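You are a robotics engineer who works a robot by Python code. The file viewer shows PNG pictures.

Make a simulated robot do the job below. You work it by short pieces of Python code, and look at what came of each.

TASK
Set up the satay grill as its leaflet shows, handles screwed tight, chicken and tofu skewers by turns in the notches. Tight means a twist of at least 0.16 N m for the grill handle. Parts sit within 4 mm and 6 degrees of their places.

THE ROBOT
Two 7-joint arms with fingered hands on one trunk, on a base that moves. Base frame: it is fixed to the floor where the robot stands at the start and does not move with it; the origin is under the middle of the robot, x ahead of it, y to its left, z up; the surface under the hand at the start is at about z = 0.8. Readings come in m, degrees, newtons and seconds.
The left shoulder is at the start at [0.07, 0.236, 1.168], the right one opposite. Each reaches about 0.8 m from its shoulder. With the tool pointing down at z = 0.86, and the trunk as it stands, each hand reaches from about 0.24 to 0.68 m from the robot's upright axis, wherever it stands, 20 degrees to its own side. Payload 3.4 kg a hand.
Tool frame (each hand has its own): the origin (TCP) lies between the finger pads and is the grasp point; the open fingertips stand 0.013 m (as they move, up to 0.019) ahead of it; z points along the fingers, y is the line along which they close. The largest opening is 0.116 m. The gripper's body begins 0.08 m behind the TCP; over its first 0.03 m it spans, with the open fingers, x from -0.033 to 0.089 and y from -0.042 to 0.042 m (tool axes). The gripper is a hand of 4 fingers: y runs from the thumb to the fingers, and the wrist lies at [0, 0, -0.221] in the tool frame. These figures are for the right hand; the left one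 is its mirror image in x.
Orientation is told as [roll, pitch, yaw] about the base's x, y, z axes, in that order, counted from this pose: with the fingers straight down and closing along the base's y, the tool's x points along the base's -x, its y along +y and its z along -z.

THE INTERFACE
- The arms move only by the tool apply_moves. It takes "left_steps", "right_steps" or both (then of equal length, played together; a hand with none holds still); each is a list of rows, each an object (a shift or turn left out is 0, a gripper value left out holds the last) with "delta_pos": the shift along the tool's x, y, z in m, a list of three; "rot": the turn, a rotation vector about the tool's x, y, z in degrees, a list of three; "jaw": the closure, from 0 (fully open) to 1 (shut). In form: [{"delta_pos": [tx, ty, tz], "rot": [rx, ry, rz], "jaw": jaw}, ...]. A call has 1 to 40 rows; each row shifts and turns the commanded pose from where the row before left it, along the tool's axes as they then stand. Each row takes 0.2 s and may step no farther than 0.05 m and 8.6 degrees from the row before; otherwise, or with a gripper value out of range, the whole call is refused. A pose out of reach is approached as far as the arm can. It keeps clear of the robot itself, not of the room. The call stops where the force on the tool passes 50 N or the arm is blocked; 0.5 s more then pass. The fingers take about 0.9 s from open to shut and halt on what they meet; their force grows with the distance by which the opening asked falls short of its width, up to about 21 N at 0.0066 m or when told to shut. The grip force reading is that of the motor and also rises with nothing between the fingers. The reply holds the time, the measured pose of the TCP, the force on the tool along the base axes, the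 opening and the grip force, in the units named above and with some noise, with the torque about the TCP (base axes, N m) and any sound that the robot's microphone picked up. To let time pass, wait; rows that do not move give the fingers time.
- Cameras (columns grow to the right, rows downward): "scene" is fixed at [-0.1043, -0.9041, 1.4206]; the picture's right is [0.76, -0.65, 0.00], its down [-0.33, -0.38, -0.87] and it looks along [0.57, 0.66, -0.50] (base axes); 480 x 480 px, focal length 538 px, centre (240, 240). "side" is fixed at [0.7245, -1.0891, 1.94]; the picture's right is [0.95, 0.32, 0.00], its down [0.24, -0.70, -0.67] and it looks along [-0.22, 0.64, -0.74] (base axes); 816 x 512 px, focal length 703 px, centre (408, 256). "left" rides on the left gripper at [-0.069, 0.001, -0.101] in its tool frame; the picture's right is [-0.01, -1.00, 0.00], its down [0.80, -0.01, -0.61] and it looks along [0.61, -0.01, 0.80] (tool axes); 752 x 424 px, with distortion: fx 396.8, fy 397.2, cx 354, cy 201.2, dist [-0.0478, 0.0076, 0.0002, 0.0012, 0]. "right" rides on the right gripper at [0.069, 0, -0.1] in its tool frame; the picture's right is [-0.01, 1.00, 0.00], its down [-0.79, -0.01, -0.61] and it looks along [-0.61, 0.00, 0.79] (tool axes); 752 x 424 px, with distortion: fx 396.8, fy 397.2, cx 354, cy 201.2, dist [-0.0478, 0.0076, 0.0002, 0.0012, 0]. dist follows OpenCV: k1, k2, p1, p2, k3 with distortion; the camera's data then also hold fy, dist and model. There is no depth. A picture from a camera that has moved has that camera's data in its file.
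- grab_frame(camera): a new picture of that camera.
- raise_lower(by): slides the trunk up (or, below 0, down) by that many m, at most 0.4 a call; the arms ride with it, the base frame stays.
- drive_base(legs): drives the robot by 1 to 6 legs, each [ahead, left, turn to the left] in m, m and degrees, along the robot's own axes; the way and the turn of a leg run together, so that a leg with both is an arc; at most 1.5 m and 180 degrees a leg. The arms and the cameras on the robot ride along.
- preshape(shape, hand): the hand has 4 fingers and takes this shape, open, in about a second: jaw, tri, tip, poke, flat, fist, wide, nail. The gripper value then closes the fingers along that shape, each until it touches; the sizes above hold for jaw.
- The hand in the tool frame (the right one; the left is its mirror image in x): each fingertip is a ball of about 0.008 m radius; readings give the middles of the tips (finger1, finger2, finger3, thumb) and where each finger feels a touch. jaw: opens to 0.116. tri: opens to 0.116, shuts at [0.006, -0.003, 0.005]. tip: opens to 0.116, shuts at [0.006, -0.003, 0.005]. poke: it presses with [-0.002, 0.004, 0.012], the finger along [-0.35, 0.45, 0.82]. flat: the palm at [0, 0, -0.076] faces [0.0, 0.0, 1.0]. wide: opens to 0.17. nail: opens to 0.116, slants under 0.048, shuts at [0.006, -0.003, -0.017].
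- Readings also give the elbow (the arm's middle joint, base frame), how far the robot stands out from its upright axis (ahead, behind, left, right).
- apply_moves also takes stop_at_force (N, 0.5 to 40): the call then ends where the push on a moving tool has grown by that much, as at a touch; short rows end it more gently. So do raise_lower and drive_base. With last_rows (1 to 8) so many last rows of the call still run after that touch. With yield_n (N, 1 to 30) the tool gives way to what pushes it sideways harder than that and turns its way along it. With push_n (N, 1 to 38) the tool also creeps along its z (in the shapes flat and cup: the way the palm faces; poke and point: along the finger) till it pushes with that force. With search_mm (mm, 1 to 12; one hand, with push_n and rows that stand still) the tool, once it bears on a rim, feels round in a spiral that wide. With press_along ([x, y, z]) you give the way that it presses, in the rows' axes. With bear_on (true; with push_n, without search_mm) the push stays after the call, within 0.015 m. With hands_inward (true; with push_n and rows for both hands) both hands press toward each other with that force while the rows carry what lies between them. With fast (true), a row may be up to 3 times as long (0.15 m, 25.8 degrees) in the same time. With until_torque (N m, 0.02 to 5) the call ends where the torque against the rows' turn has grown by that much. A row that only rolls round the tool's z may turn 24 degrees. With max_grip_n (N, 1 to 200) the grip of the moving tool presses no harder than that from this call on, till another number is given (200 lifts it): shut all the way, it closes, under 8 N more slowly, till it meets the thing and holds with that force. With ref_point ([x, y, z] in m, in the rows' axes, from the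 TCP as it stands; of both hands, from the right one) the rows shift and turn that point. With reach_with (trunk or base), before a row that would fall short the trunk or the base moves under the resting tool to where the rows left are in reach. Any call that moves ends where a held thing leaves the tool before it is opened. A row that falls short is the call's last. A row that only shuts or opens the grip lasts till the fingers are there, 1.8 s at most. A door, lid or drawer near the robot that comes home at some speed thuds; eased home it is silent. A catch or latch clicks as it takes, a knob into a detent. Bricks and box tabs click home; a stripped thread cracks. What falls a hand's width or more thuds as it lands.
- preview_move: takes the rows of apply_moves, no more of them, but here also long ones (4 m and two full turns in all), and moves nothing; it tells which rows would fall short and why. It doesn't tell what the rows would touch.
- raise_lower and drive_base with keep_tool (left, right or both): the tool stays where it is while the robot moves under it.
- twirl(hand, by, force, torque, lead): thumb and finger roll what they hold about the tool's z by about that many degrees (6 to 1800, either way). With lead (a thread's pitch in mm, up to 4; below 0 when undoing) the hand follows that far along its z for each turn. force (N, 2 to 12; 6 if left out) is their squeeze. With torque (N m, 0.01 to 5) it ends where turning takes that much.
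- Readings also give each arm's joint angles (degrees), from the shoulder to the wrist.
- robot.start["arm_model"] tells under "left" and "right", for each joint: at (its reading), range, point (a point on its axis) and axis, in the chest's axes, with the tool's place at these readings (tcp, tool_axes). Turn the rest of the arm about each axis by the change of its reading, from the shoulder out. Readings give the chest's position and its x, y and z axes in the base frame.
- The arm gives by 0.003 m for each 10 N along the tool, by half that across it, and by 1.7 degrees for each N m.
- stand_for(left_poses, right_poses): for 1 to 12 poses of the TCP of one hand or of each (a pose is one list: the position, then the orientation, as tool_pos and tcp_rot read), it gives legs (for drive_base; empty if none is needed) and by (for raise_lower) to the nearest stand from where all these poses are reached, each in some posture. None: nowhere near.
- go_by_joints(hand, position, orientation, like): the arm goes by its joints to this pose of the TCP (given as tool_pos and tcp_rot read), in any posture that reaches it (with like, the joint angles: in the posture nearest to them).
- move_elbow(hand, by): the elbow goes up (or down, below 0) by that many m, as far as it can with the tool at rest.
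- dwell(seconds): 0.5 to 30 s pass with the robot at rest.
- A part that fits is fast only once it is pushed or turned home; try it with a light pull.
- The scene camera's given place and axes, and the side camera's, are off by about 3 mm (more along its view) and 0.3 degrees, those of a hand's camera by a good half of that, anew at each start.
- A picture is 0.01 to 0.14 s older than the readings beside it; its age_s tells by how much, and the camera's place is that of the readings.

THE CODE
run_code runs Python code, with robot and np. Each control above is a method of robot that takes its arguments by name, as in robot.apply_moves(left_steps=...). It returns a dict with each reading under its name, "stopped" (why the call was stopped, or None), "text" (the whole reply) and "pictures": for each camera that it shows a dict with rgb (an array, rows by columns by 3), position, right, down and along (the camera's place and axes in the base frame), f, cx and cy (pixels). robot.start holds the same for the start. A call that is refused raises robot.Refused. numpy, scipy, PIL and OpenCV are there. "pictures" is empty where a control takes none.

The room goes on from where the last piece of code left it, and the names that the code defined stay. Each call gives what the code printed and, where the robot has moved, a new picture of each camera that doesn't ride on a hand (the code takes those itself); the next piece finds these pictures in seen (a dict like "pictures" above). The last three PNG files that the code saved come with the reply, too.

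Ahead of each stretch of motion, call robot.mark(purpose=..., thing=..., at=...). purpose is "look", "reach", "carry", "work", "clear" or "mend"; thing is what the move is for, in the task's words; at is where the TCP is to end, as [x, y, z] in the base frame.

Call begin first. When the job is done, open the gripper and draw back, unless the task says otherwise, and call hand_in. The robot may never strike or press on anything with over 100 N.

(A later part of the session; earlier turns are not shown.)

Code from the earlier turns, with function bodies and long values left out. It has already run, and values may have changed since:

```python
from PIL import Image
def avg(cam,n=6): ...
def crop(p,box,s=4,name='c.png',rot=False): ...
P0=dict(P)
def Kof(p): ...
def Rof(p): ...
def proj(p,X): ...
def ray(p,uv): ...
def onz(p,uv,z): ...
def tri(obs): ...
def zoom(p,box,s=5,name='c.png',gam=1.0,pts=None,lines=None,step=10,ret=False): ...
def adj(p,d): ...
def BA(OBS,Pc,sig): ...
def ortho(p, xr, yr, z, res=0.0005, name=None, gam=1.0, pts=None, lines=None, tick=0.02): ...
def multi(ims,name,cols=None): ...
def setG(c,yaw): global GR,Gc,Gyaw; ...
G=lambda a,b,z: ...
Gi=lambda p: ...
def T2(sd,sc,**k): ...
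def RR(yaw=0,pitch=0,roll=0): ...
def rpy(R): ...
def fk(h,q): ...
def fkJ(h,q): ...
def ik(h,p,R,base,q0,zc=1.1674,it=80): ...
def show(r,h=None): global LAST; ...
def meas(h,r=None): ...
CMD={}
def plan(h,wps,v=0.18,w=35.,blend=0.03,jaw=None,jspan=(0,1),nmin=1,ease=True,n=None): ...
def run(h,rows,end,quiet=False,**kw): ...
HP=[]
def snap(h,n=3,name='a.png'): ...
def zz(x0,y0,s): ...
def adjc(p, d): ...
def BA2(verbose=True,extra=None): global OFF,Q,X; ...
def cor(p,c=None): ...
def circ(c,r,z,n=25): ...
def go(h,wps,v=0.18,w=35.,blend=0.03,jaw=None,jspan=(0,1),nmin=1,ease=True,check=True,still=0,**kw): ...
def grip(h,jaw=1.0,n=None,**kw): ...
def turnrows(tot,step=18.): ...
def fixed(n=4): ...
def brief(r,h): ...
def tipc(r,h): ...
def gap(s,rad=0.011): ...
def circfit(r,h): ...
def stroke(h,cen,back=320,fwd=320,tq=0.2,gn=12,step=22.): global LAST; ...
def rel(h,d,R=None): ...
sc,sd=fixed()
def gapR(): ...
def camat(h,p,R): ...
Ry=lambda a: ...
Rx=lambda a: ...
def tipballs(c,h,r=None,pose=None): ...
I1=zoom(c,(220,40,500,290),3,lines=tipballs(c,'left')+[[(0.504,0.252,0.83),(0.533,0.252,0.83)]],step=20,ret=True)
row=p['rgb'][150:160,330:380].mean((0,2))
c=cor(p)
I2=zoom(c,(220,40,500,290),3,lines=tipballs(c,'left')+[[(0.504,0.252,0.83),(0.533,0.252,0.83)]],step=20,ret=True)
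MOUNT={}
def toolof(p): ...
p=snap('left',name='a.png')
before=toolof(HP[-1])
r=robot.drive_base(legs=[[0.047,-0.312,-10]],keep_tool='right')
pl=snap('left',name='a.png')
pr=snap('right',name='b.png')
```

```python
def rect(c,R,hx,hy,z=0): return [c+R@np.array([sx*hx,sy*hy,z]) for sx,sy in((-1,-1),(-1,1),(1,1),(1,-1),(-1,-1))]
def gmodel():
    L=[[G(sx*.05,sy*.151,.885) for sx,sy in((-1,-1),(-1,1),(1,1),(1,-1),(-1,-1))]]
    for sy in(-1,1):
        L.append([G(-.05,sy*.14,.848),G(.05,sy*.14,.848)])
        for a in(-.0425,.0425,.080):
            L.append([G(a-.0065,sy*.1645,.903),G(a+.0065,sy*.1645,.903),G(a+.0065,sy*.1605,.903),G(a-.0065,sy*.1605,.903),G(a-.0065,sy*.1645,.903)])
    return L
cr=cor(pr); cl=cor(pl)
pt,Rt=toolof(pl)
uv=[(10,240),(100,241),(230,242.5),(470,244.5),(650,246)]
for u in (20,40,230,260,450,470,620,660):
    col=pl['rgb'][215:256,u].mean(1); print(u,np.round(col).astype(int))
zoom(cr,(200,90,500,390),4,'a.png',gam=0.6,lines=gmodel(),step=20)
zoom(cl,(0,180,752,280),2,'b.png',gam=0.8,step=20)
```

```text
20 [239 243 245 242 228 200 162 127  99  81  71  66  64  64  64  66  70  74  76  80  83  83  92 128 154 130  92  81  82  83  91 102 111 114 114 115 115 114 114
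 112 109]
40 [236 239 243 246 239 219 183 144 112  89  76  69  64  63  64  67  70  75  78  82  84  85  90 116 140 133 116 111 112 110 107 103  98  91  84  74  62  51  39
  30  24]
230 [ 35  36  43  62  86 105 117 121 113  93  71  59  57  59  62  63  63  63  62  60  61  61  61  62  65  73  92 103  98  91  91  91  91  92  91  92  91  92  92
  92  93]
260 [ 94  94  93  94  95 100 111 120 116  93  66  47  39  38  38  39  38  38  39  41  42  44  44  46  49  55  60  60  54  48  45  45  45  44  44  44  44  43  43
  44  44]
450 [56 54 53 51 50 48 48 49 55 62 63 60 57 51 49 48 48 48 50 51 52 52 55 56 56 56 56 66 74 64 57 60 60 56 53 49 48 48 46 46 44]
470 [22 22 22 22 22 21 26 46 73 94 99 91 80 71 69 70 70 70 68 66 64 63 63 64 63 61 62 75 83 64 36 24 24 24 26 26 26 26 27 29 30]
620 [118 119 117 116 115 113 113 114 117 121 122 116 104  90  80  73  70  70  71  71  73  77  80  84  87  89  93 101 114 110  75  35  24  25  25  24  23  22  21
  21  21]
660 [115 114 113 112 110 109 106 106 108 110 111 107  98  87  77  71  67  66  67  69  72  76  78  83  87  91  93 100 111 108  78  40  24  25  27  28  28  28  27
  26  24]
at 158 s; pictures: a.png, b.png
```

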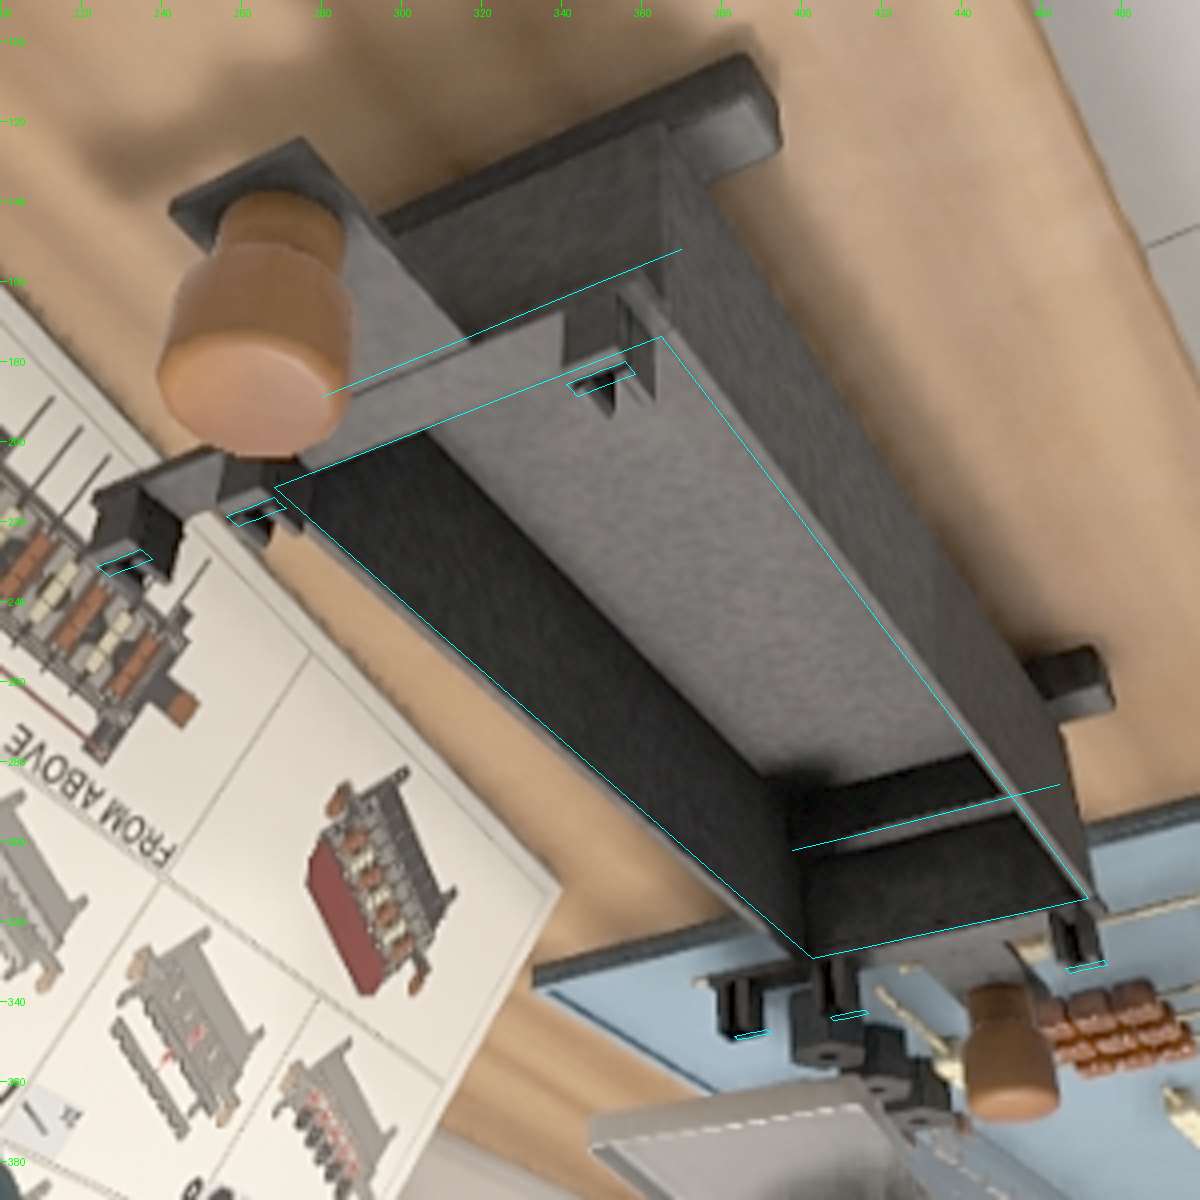

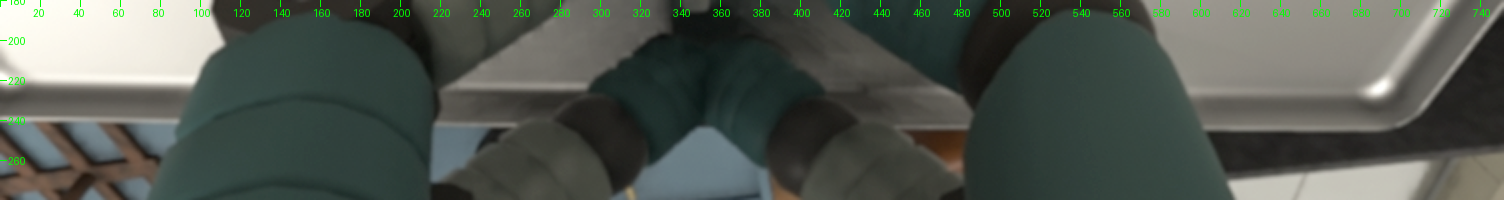

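```python
def intool(c,pose,uv,zt):
    pt,Rt=pose; v=ray(c,uv)@Rt; o=Rt.T@(c['position']-pt)
    return o+v*((zt-o[2])/v[:,2])[:,None]
e=intool(cl,toolof(pl),[(20,240),(230,242.5),(660,244.8),(745,191),(720,222)],0.0048); print(e)
yawin=np.degrees(np.arctan2(e[0,0]-e[2,0],e[0,1]-e[2,1])); print('rim dir vs tool y',yawin)
# pan's long axis in tool axes -> base yaw offset
d=RR(0)@(e[0]-e[2]); dy=-np.degrees(np.arctan2(d[0],d[1])); print('pan yaw at hand yaw 0',dy)
pc_t=np.array([np.interp(0,e[2::-1,1],e[2::-1,0])-0.046,e[3,1]+0.137,0]); print(pc_t)
```

```text
[[ 0.0305  0.1248  0.0048]
 [ 0.0305  0.0451  0.0048]
 [ 0.0306 -0.1145  0.0048]
 [ 0.0056 -0.1327  0.0048]
 [ 0.0193 -0.1318  0.0048]]
rim dir vs tool y -0.016834207833968256
pan yaw at hand yaw 0 -0.016834207833968256
[-0.0155  0.0043  0.    ]
at 158 s; pictures: none, as the robot has not moved
```

```python
CMD['left']=toolof(pl); CMD['right']=toolof(pr)
pc_t=np.array([-0.015,0.002,0]); Rg=RR(Gyaw)
tgt=G(0,0,0.912)-Rg@pc_t
robot.mark(purpose='carry',thing='ash pan',at=[*tgt[:2],0.845])
r=go('left',[((0.50,-0.24,0.975),RR(-7)),((tgt[0]+0.005,tgt[1]+0.0,0.972),Rg),(tgt,Rg)],v=0.12,blend=0.025,still=2)
def views(L,boxr=(200,130,500,390),boxs=(295,255,460,460),name='a.png',gam=0.6,pts=None,sr=3,ss=4,boxc=(200,215,400,400),scc=4):
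    global cr,sd,sc
    pr=snap('right',name=None); cr=adjc(cor(pr),ROFF); sc,sd=fixed(3)
    ims=[zoom(cr,boxr,sr,gam=gam,lines=L,pts=pts,ret=True,step=20),zoom(sd,boxs,ss,gam=gam,lines=L,pts=pts,ret=True)]
    if boxc: ims.append(zoom(sc,boxc,scc,gam=gam,lines=L,pts=pts,ret=True))
    w=sum(i.width for i in ims); I=Image.new('RGB',(w,max(i.height for i in ims))); x=0
    for i in ims: I.paste(i,(x,0)); x+=i.width
    I.save(name)
ROFF=np.zeros(6)
pl=snap('left',name=None); pt,Rt=toolof(pl); print(pt-tgt,rpy(Rt))
L=[rect(pt+Rt@pc_t,Rt,0.046,0.137,0.0048)]
views(L,boxc=None,sr=4,ss=5)
zoom(cor(pl),(0,150,752,350),2,'b.png',gam=0.7,lines=gmodel()+L,step=20)
```

```text
left pos [0.4169, -0.4177, 0.9125] rot [0.2, -0.2, -1.9] F [-0.6, 0.2, -1.1] T [0.01, 0.03, 0.01] w 0.0 gf 16.5
  tips [[-0.0191, 0.0075, 0.0041], [0.019, 0.0052, 0.0047], [0.0192, -0.0059, 0.0029], [-0.0191, -0.0059, 0.0049]] q [77.8, 12.4, -83.9, 96.0, -101.9, 94.6, 0.6]
  clock 161.4 stopped None {'left_mean force': [0.12, -0.09, -2.87], 'left_touch': [[-0.0184, 0.0033, 0.0045], None, None, [-0.0188, -0.0013, 0.0049]], 'right_mean force': [-0.14, 0.22, -0.1], "left joints allow a turn about the tool's z of": [170.0, -180.0]}
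  err mm [ 1.6669 -2.0934  0.5   ] deg [ 0.1936 -0.2062 -0.1991]
[ 0.0006 -0.0022  0.    ] [ 0.1272 -0.0658 -1.9974]
at 161 s; pictures: scene, side, b.png
```

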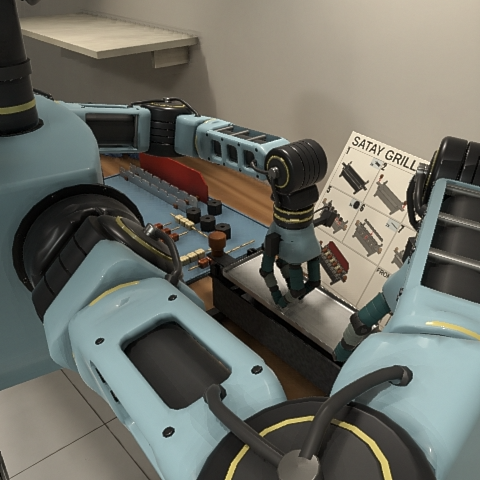

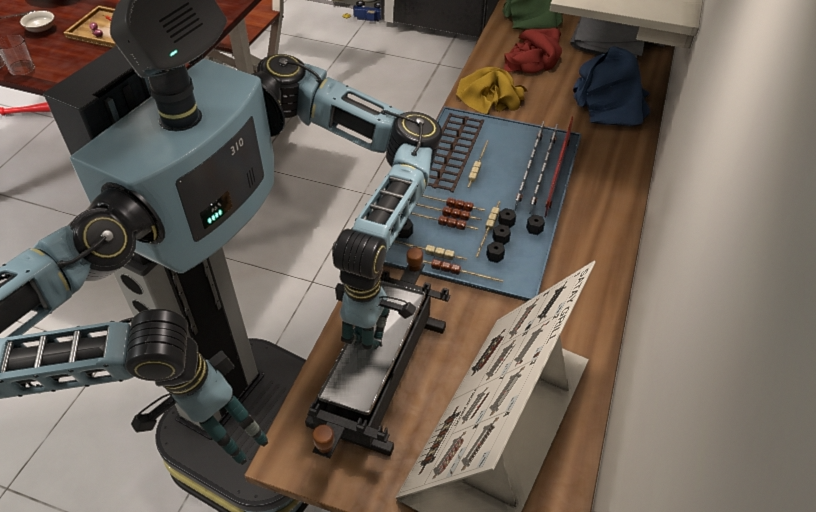

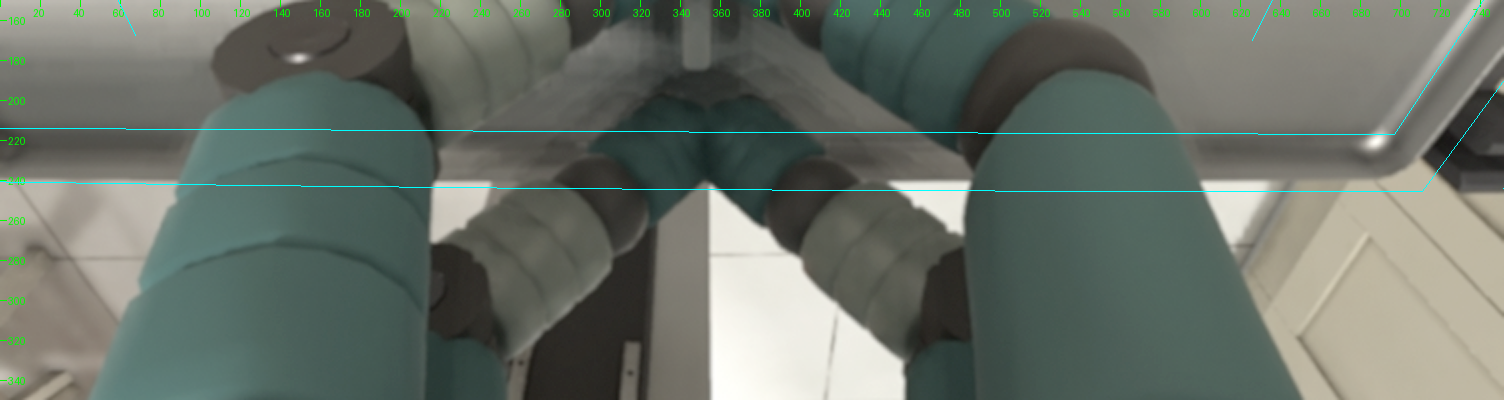

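View /workdir/runs/start0/a.png

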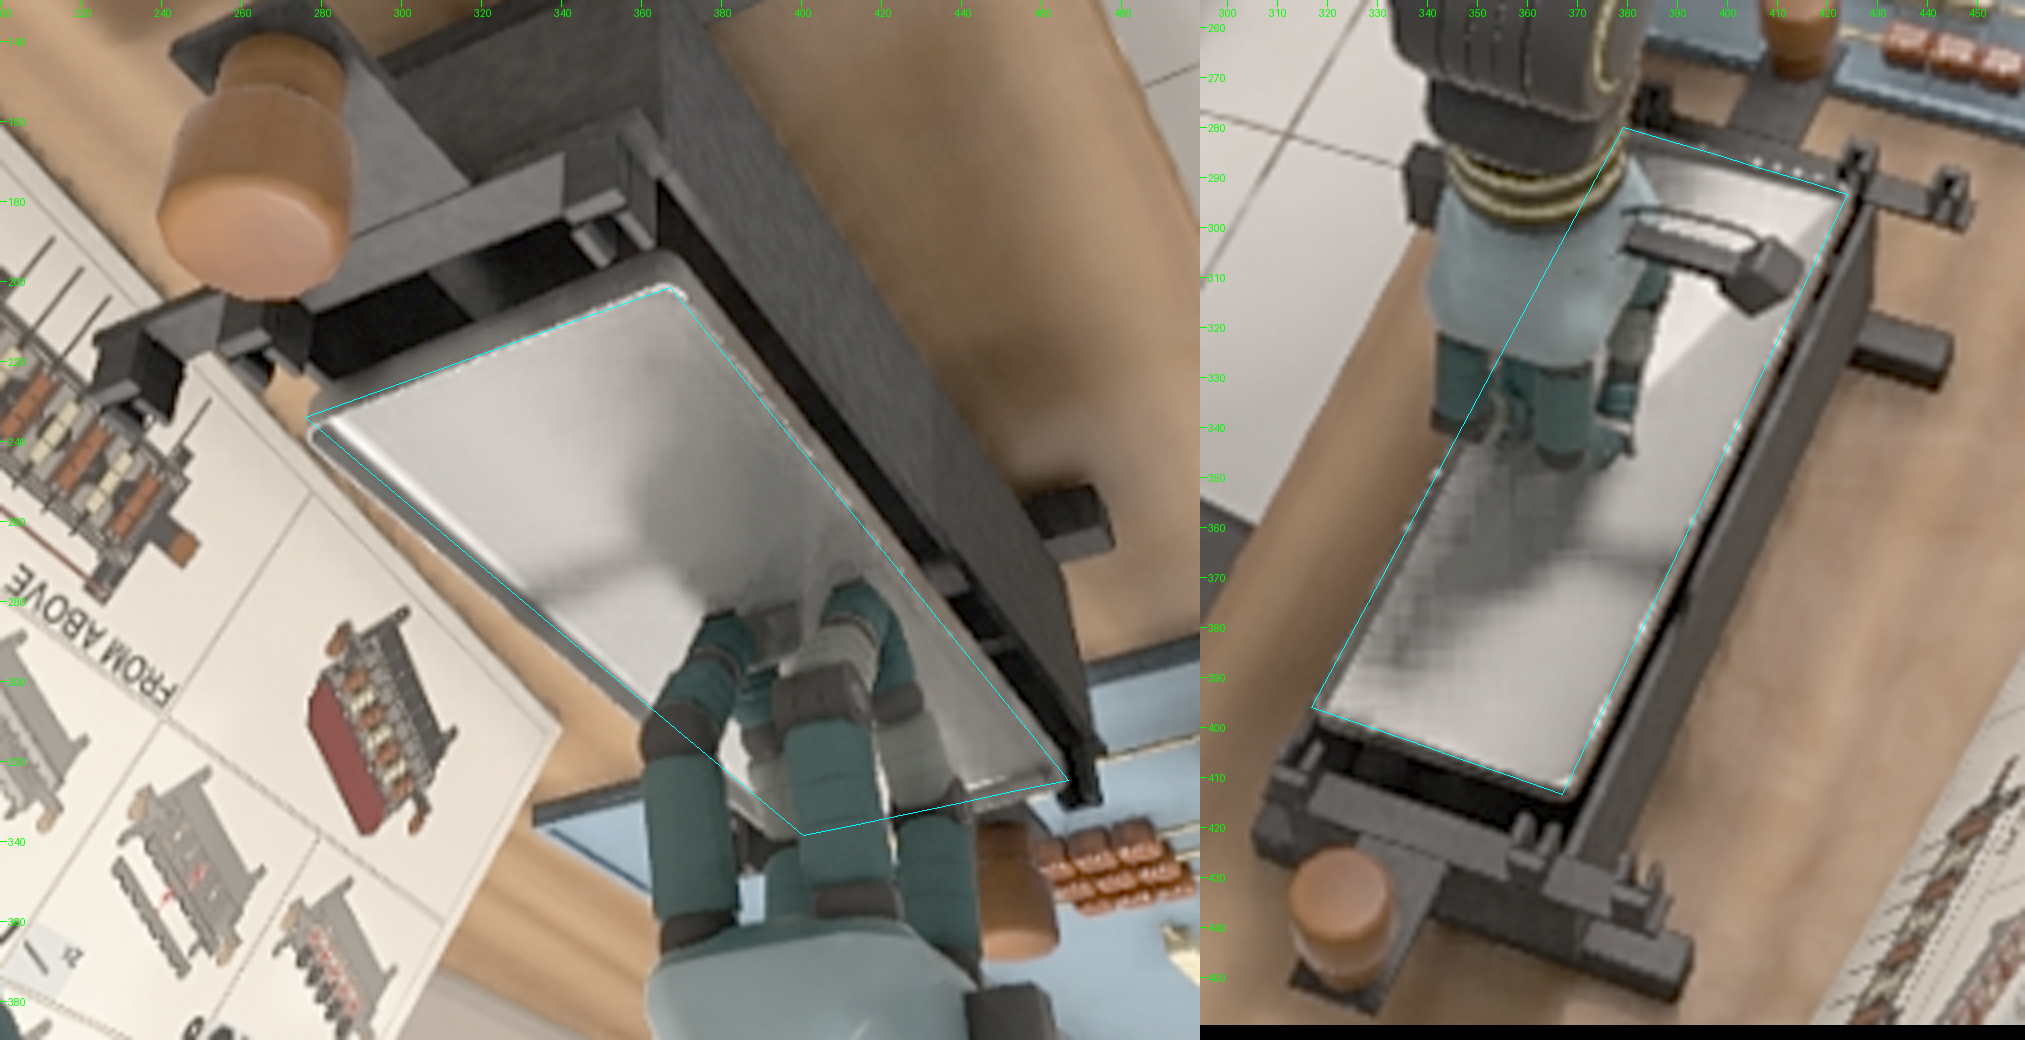

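```python
r=go('left',[rel('left',(-0.0015,0.0012,-0.008)),rel('left',(-0.0015,0.0012,-0.072))],v=0.025,blend=0.003,ease=False,stop_at_force=3)
pl=snap('left',name='b.png'); pt,Rt=toolof(pl); print(pt,rpy(Rt))
L=[[G(sx*.046,sy*.137,.839) for sx,sy in((-1,-1),(-1,1),(1,1),(1,-1),(-1,-1))]]
views(L,boxc=None,sr=3,ss=5)
```

```text
left pos [0.415, -0.4159, 0.8424] rot [0.0, -0.3, -1.4] F [0.6, 0.0, 0.1] T [-0.01, 0.04, 0.05] w 0.0 gf 16.2
  tips [[-0.0191, 0.0075, 0.0041], [0.019, 0.0052, 0.0047], [0.0192, -0.0059, 0.0029], [-0.0191, -0.0059, 0.0049]] q [72.0, 12.2, -89.7, 92.9, -108.0, 87.5, -0.4]
  clock 165.3 stopped stopped in row 15 (left hand): the force on the tool changed by as much as was asked; the commanded pose now lies on the row's line, as far along as the tool got {'left_touch': [[-0.0195, 0.0032, 0.0046], None, None, [-0.0184, -0.0007, 0.005]], "left joints allow a turn about the tool's z of": [170.0, -190.0], 'stopped in row 15 (left hand)': "the force on the tool changed by as much as was asked; the commanded pose now lies on the row's line, as far along as the tool got"}
  text: ["left joints allow a turn about the tool's z of: [170.0, -190.0]", "stopped in row 15 (left hand): the force on the tool changed by as much as was asked; the commanded pose now lies on the row's line, as far along as the tool got"]
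[ 0.4154 -0.4159  0.8419] [ 0.1508 -0.0877 -1.4508]
at 165 s; pictures: scene, side, b.png, a.png
```

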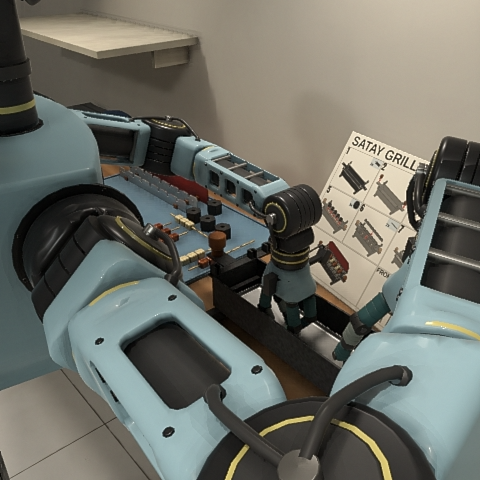

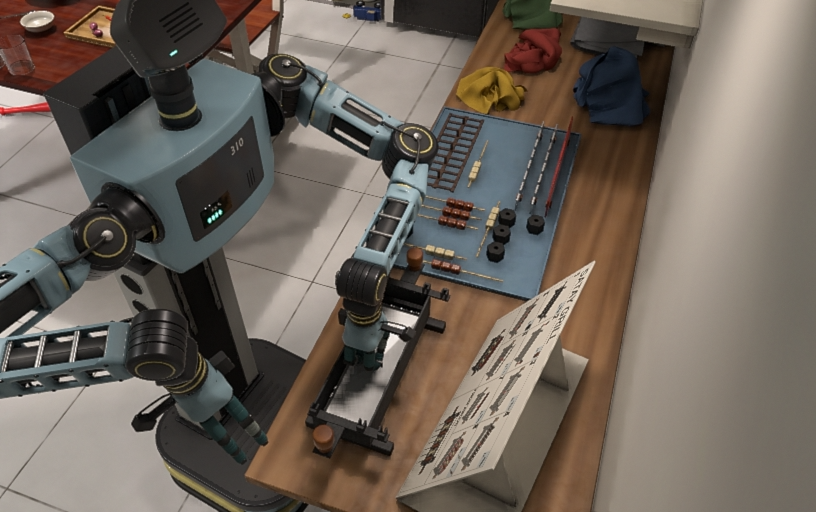

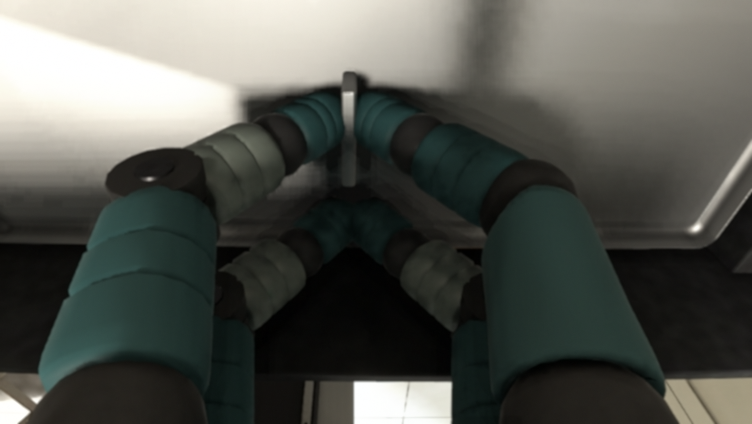

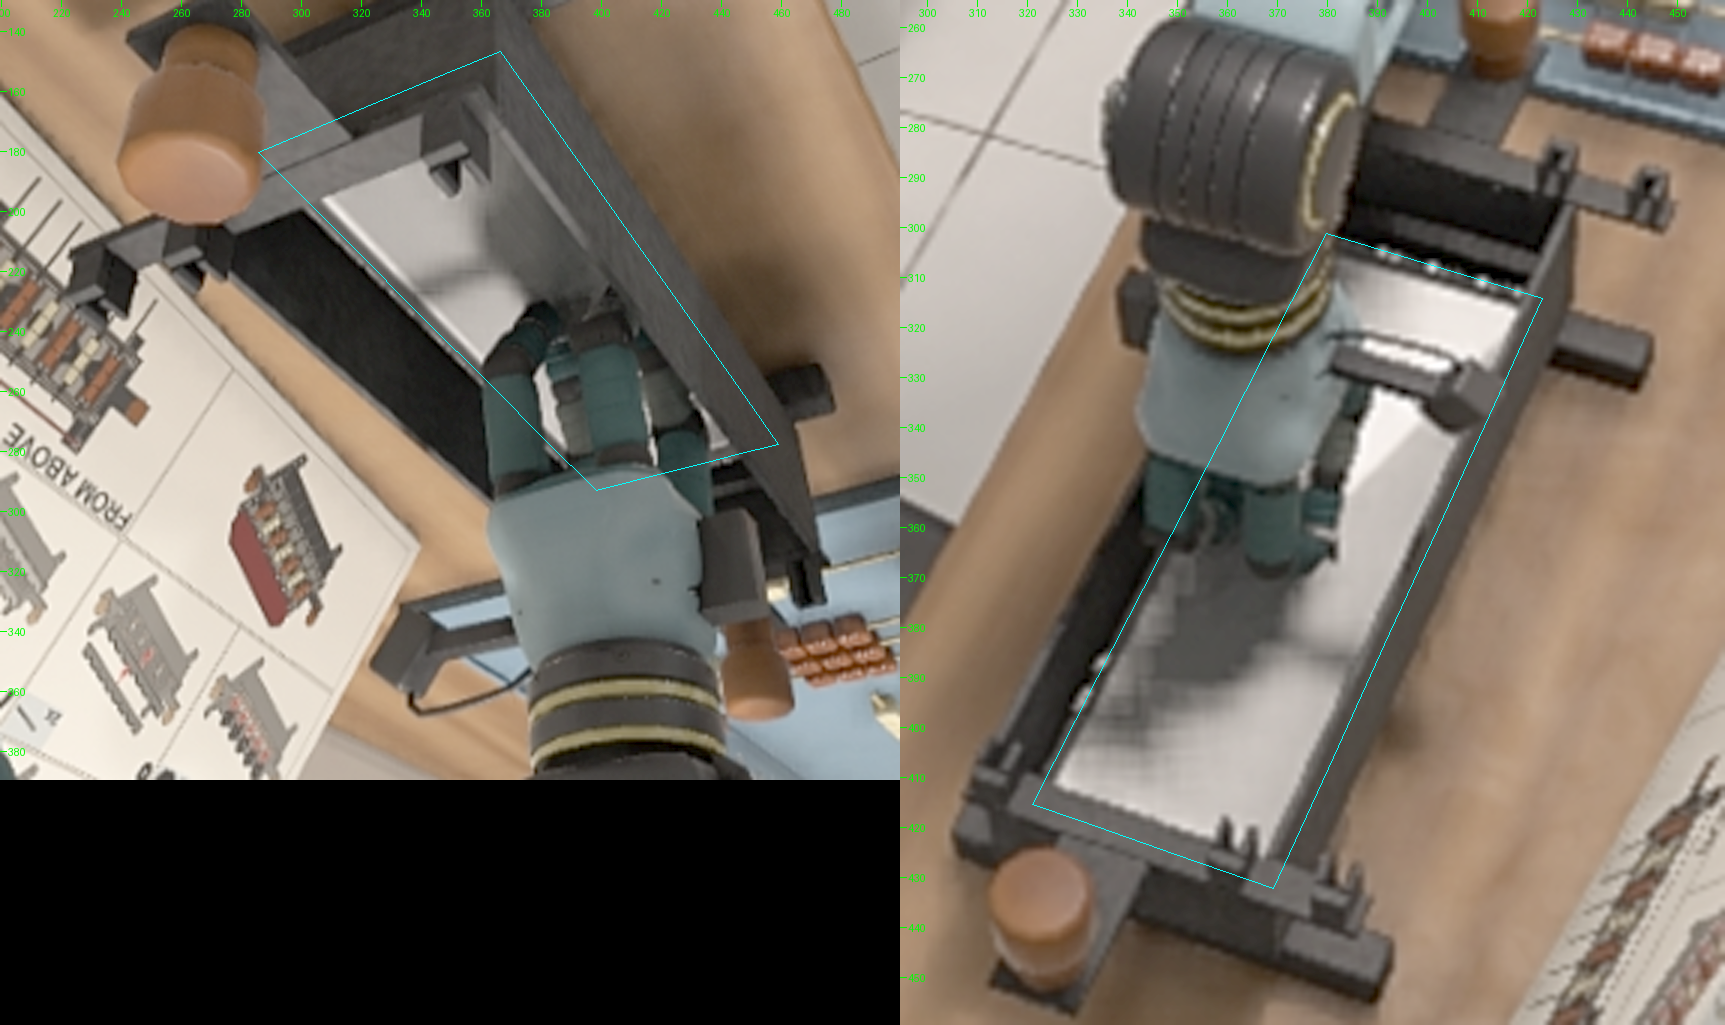

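```python
robot.mark(purpose='clear',thing='ash pan',at=[0.415,-0.416,0.93])
CMD['left']=toolof(pl)
r=grip('left',0.82)
robot.mark(purpose='reach',thing='grate',at=[0.3605,0.257,0.834])
p0=CMD['left'][0]
r=go('left',[((p0[0],p0[1],0.975),None),((0.45,-0.1,0.98),RR(0)),((0.3605,0.257,0.93),RR(0)),((0.3605,0.257,0.865),RR(0))],v=0.22,blend=0.05,still=2)
pl=snap('left',name=None); c=cor(pl); pt,Rt=toolof(pl); print(pt,rpy(Rt))
pin=np.array([0.3795,0.257])
zoom(c,(230,0,480,250),4,'b.png',gam=0.7,lines=tipballs(c,'left',pose=(pt,Rt))+[circ(pin,0.003,0.837),circ(pin,0.003,0.817)],step=20)
L=[[G(sx*.046,sy*.137,.839) for sx,sy in((-1,-1),(-1,1),(1,1),(1,-1),(-1,-1))]]
views(L,boxc=None,sr=3,ss=5)
```

```text
left pos [0.4149, -0.4163, 0.8427] rot [0.0, -0.3, -1.4] F [-0.4, -0.2, 0.4] T [0.0, -0.01, 0.01] w 0.0213 gf 0.1
  tips [[-0.0187, 0.0197, 0.0053], [0.0185, 0.0179, 0.0037], [0.0189, -0.0176, 0.005], [-0.0183, -0.019, 0.0046]] q [72.0, 12.2, -89.7, 92.9, -108.0, 87.5, -0.4]
  clock 166.6 stopped None {'left_mean force': [-0.1, 0.38, 0.05], 'right_mean force': [-0.16, 0.02, -0.03], "left joints allow a turn about the tool's z of": [170.0, -190.0]}
  err mm [-0.4684 -0.409   0.8068] deg [-0.1561 -0.2084  0.0502]
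left pos [0.3626, 0.2567, 0.8638] rot [-0.2, 0.0, -0.3] F [0.1, 0.1, -0.6] T [-0.03, -0.01, -0.01] w 0.0216 gf 0.1
  tips [[-0.0187, 0.0197, 0.0053], [0.0188, 0.019, 0.0038], [0.0189, -0.0176, 0.005], [-0.0183, -0.019, 0.0046]] q [71.0, 114.8, -95.2, 95.4, -83.6, 67.0, -101.5]
  clock 172.5 stopped None {'left_mean force': [0.1, -0.15, -0.39], 'right_mean force': [0.1, 0.01, 0.13], "left joints allow a turn about the tool's z of": [70.0, -270.0]}
  err mm [ 2.1 -0.3 -1.2] deg [-0.2     0.0005 -0.3   ]
[0.362  0.256  0.8632] [-0.141   0.07   -0.4832]
at 173 s; pictures: scene, side, b.png, a.png
```

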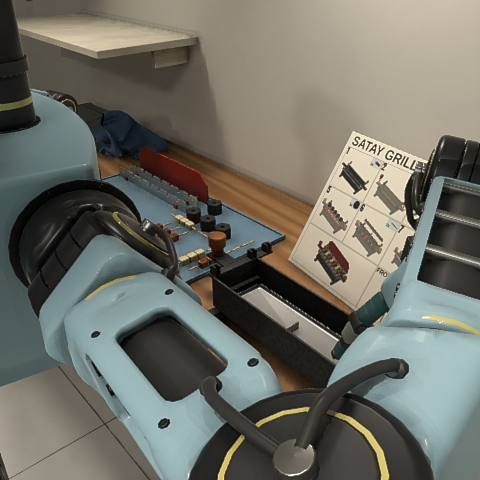

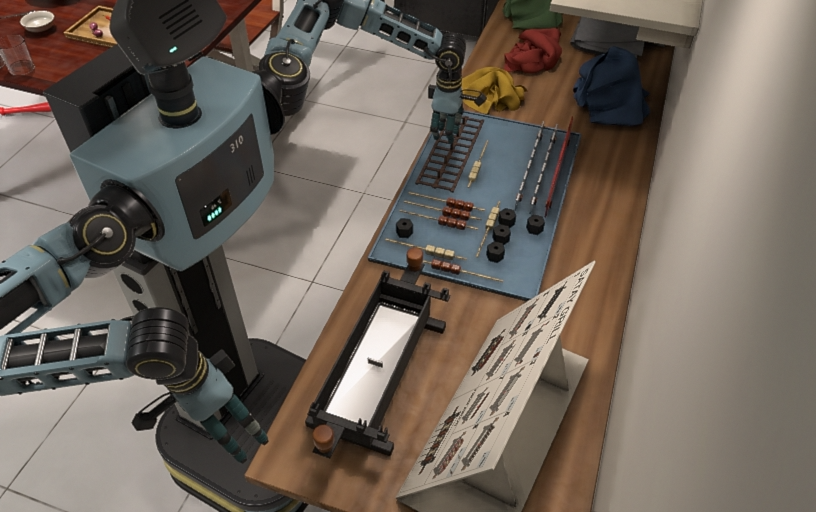

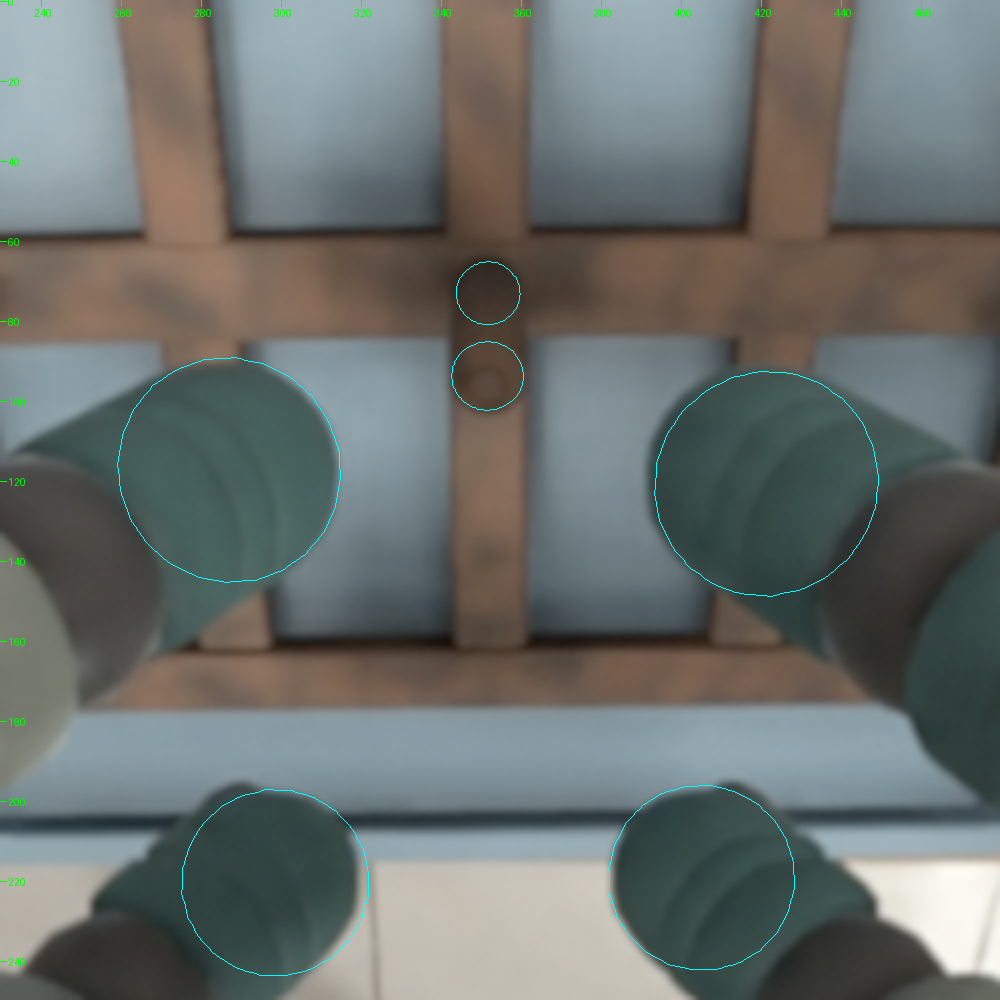

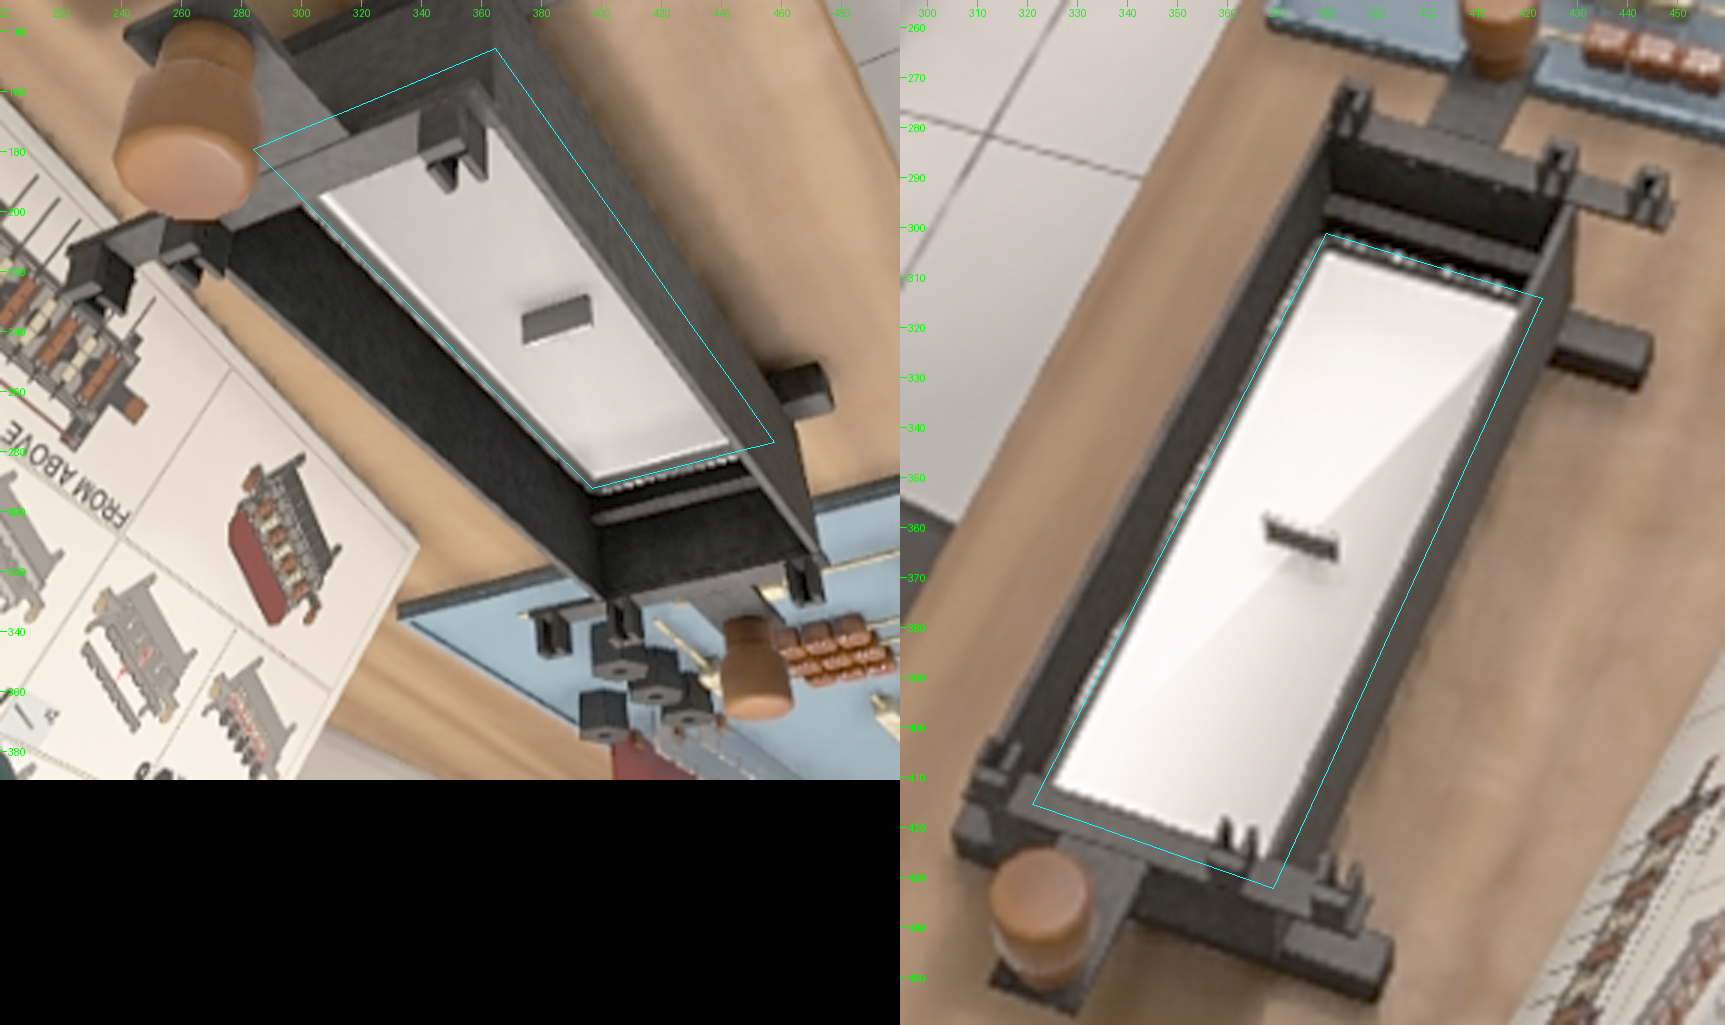

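```python
r=go('left',[rel('left',(-0.001,0.0008,-0.0305))],v=0.06,still=1)
r=grip('left',1.0,20)
pl=snap('left',name='a.png'); pg=pl; print(toolof(pl)[0],rpy(toolof(pl)[1]))
```

```text
left pos [0.3601, 0.2574, 0.8326] rot [-0.2, 0.0, -0.3] F [0.0, 0.6, 0.8] T [-0.01, -0.01, 0.0] w 0.0216 gf 0.0
  tips [[-0.0187, 0.0197, 0.0053], [0.0188, 0.019, 0.0038], [0.0189, -0.0176, 0.005], [-0.0183, -0.019, 0.0046]] q [72.0, 112.4, -100.7, 93.1, -83.8, 62.4, -101.9]
  clock 174.1 stopped None {"left joints allow a turn about the tool's z of": [70.0, -270.0]}
  err mm [ 0.6 -0.4 -1.9] deg [-0.2     0.0005 -0.3   ]
left pos [0.3606, 0.2585, 0.8322] rot [-0.2, 0.0, -0.3] F [1.5, 0.3, 0.0] T [0.03, 0.0, 0.02] w 0.0019 gf 8.8
  tips [[-0.0186, 0.008, 0.0038], [0.0192, 0.0071, 0.0036], [0.0195, -0.003, 0.0041], [-0.0191, -0.011, 0.0039]] q [72.0, 112.3, -100.8, 93.1, -83.8, 62.3, -101.8]
  clock 175.6 stopped None {'left_mean force': [0.02, -0.07, 0.05], 'left_touch': [[-0.0165, 0.0022, 0.004], None, None, [-0.0172, -0.0051, 0.0031]], 'right_mean force': [0.23, -0.09, -0.11], "left joints allow a turn about the tool's z of": [70.0, -270.0]}
  err mm [ 1.1  0.7 -2.3] deg [-0.2     0.0005 -0.3   ]
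[0.3606 0.258  0.8324] [-0.2005  0.1187 -0.4911]
at 176 s; pictures: scene, side, a.png
```

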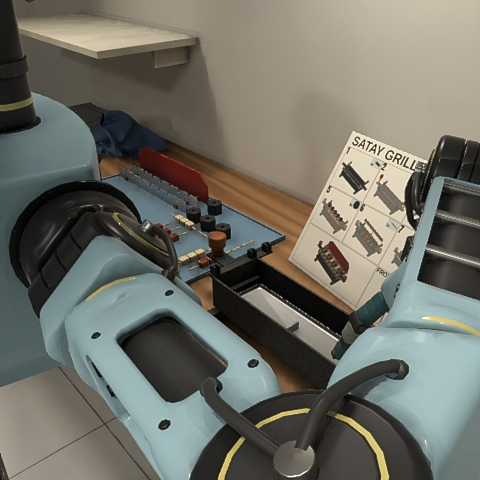

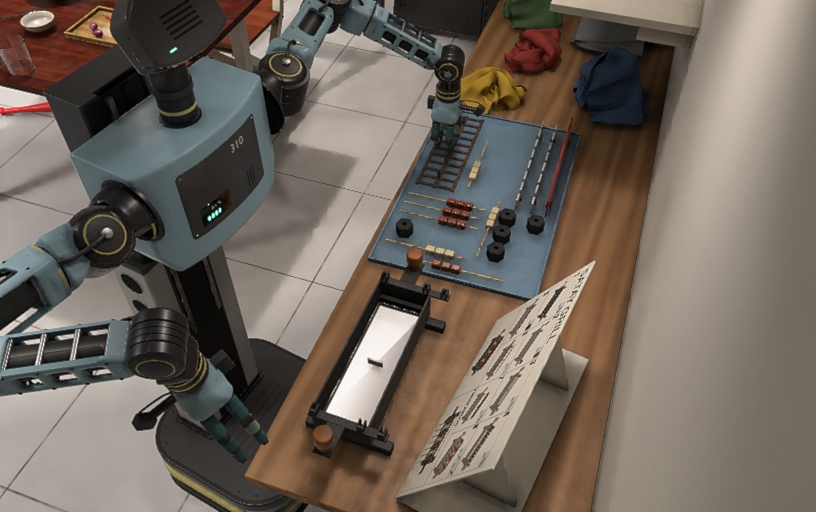

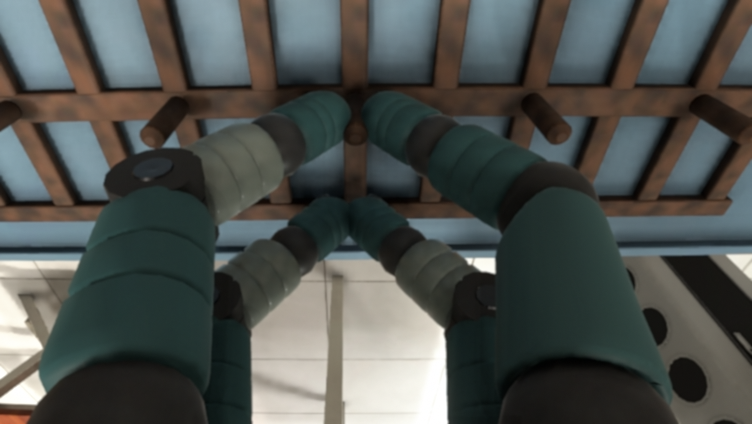

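```python
c=cor(pl); pt,Rt=toolof(pl)
print(intool(c,(pt,Rt),[(260,105),(450,102.5)],pt[2]-0.817), intool(c,(pt,Rt),[(356,133)],pt[2]-0.838))
print(onz(c,[(260,105),(450,102.5),(152,134),(558,131)],0.817),onz(c,[(356,133),(152,134),(558,131)],0.837))
zoom(c,(280,70,430,260),6,'b.png',gam=0.6,lines=tipballs(c,'left',pose=(pt,Rt))+[circ((0.380,0.257),0.003,0.837),circ((0.380,0.257),0.003,0.817)],step=20)
```

```text
[[-0.0181  0.0296  0.0154]
 [-0.0194 -0.0294  0.0154]] [[-0.0195 -0.0002 -0.0056]]
[[0.3789 0.2874 0.817 ]
 [0.3797 0.2284 0.817 ]
 [0.3692 0.3246 0.817 ]
 [0.3701 0.1913 0.817 ]] [[0.3796 0.2577 0.837 ]
 [0.3796 0.3132 0.837 ]
 [0.3804 0.203  0.837 ]]
at 176 s; pictures: b.png
```

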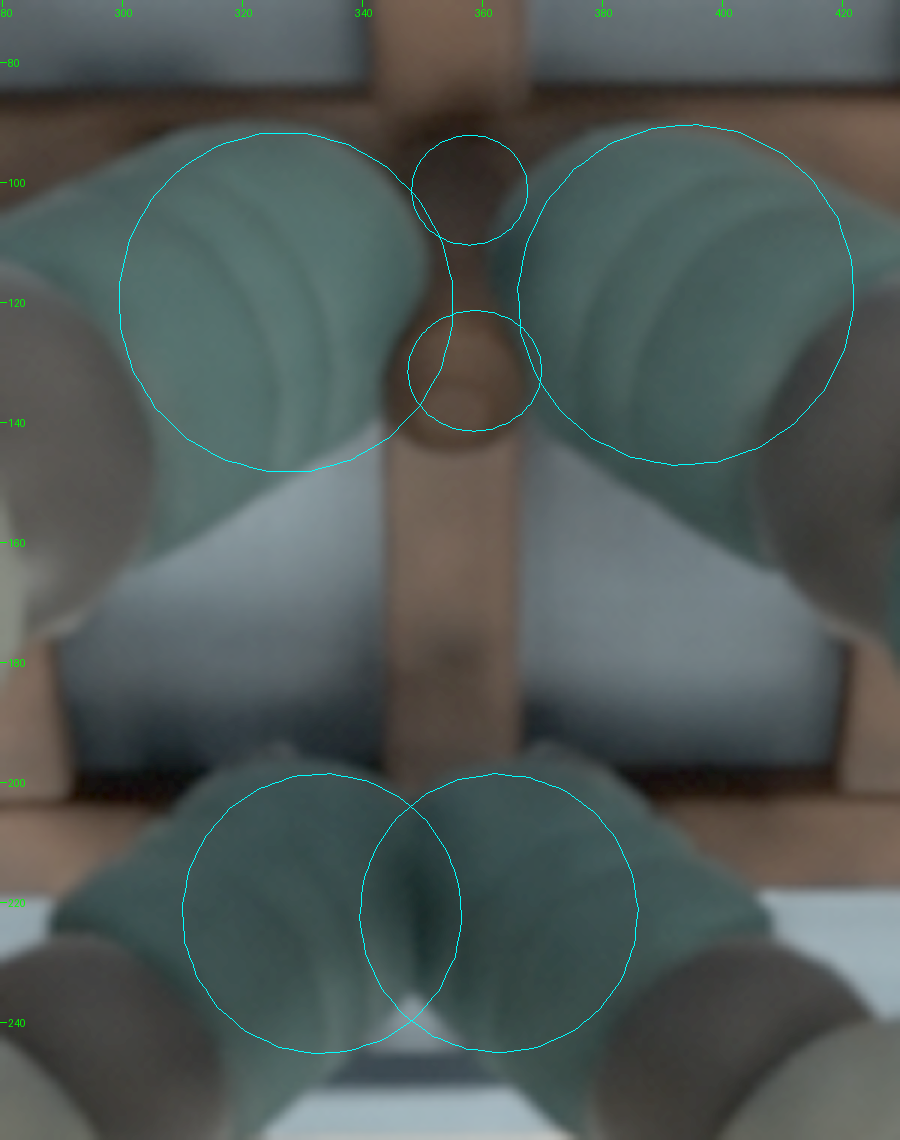

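```python
robot.mark(purpose='carry',thing='grate',at=[0.411,-0.414,0.87])
r=go('left',[rel('left',(0,0,0.035))],v=0.05,still=3)
pl=snap('left',name='a.png'); print(toolof(pl)[0],rpy(toolof(pl)[1]))
zoom(avg('side',3),(400,80,520,210),6,'b.png',gam=0.8)
```

```text
left pos [0.3605, 0.2604, 0.8475] rot [-0.2, 0.0, -0.3] F [-0.6, 0.1, 0.3] T [-0.03, 0.01, -0.02] w 0.0003 gf 19.0
  tips [[-0.0193, 0.0021, 0.0021], [0.0182, 0.0059, 0.004], [0.0199, -0.0027, 0.0038], [-0.0188, -0.0045, 0.002]] q [71.4, 113.7, -98.0, 94.0, -83.5, 64.6, -102.1]
  clock 176.9 stopped stopped in row 5 (left hand): the held thing left the tool; the commanded pose is now the measured one {"left joints allow a turn about the tool's z of": [70.0, -270.0], 'stopped in row 5 (left hand)': 'the held thing left the tool; the commanded pose is now the measured one'}
  text: ["left joints allow a turn about the tool's z of: [70.0, -270.0]", 'stopped in row 5 (left hand): the held thing left the tool; the commanded pose is now the measured one']
[0.3593 0.2588 0.8472] [-0.2267  0.1107 -0.3398]
at 177 s; pictures: scene, side, a.png, b.png
```

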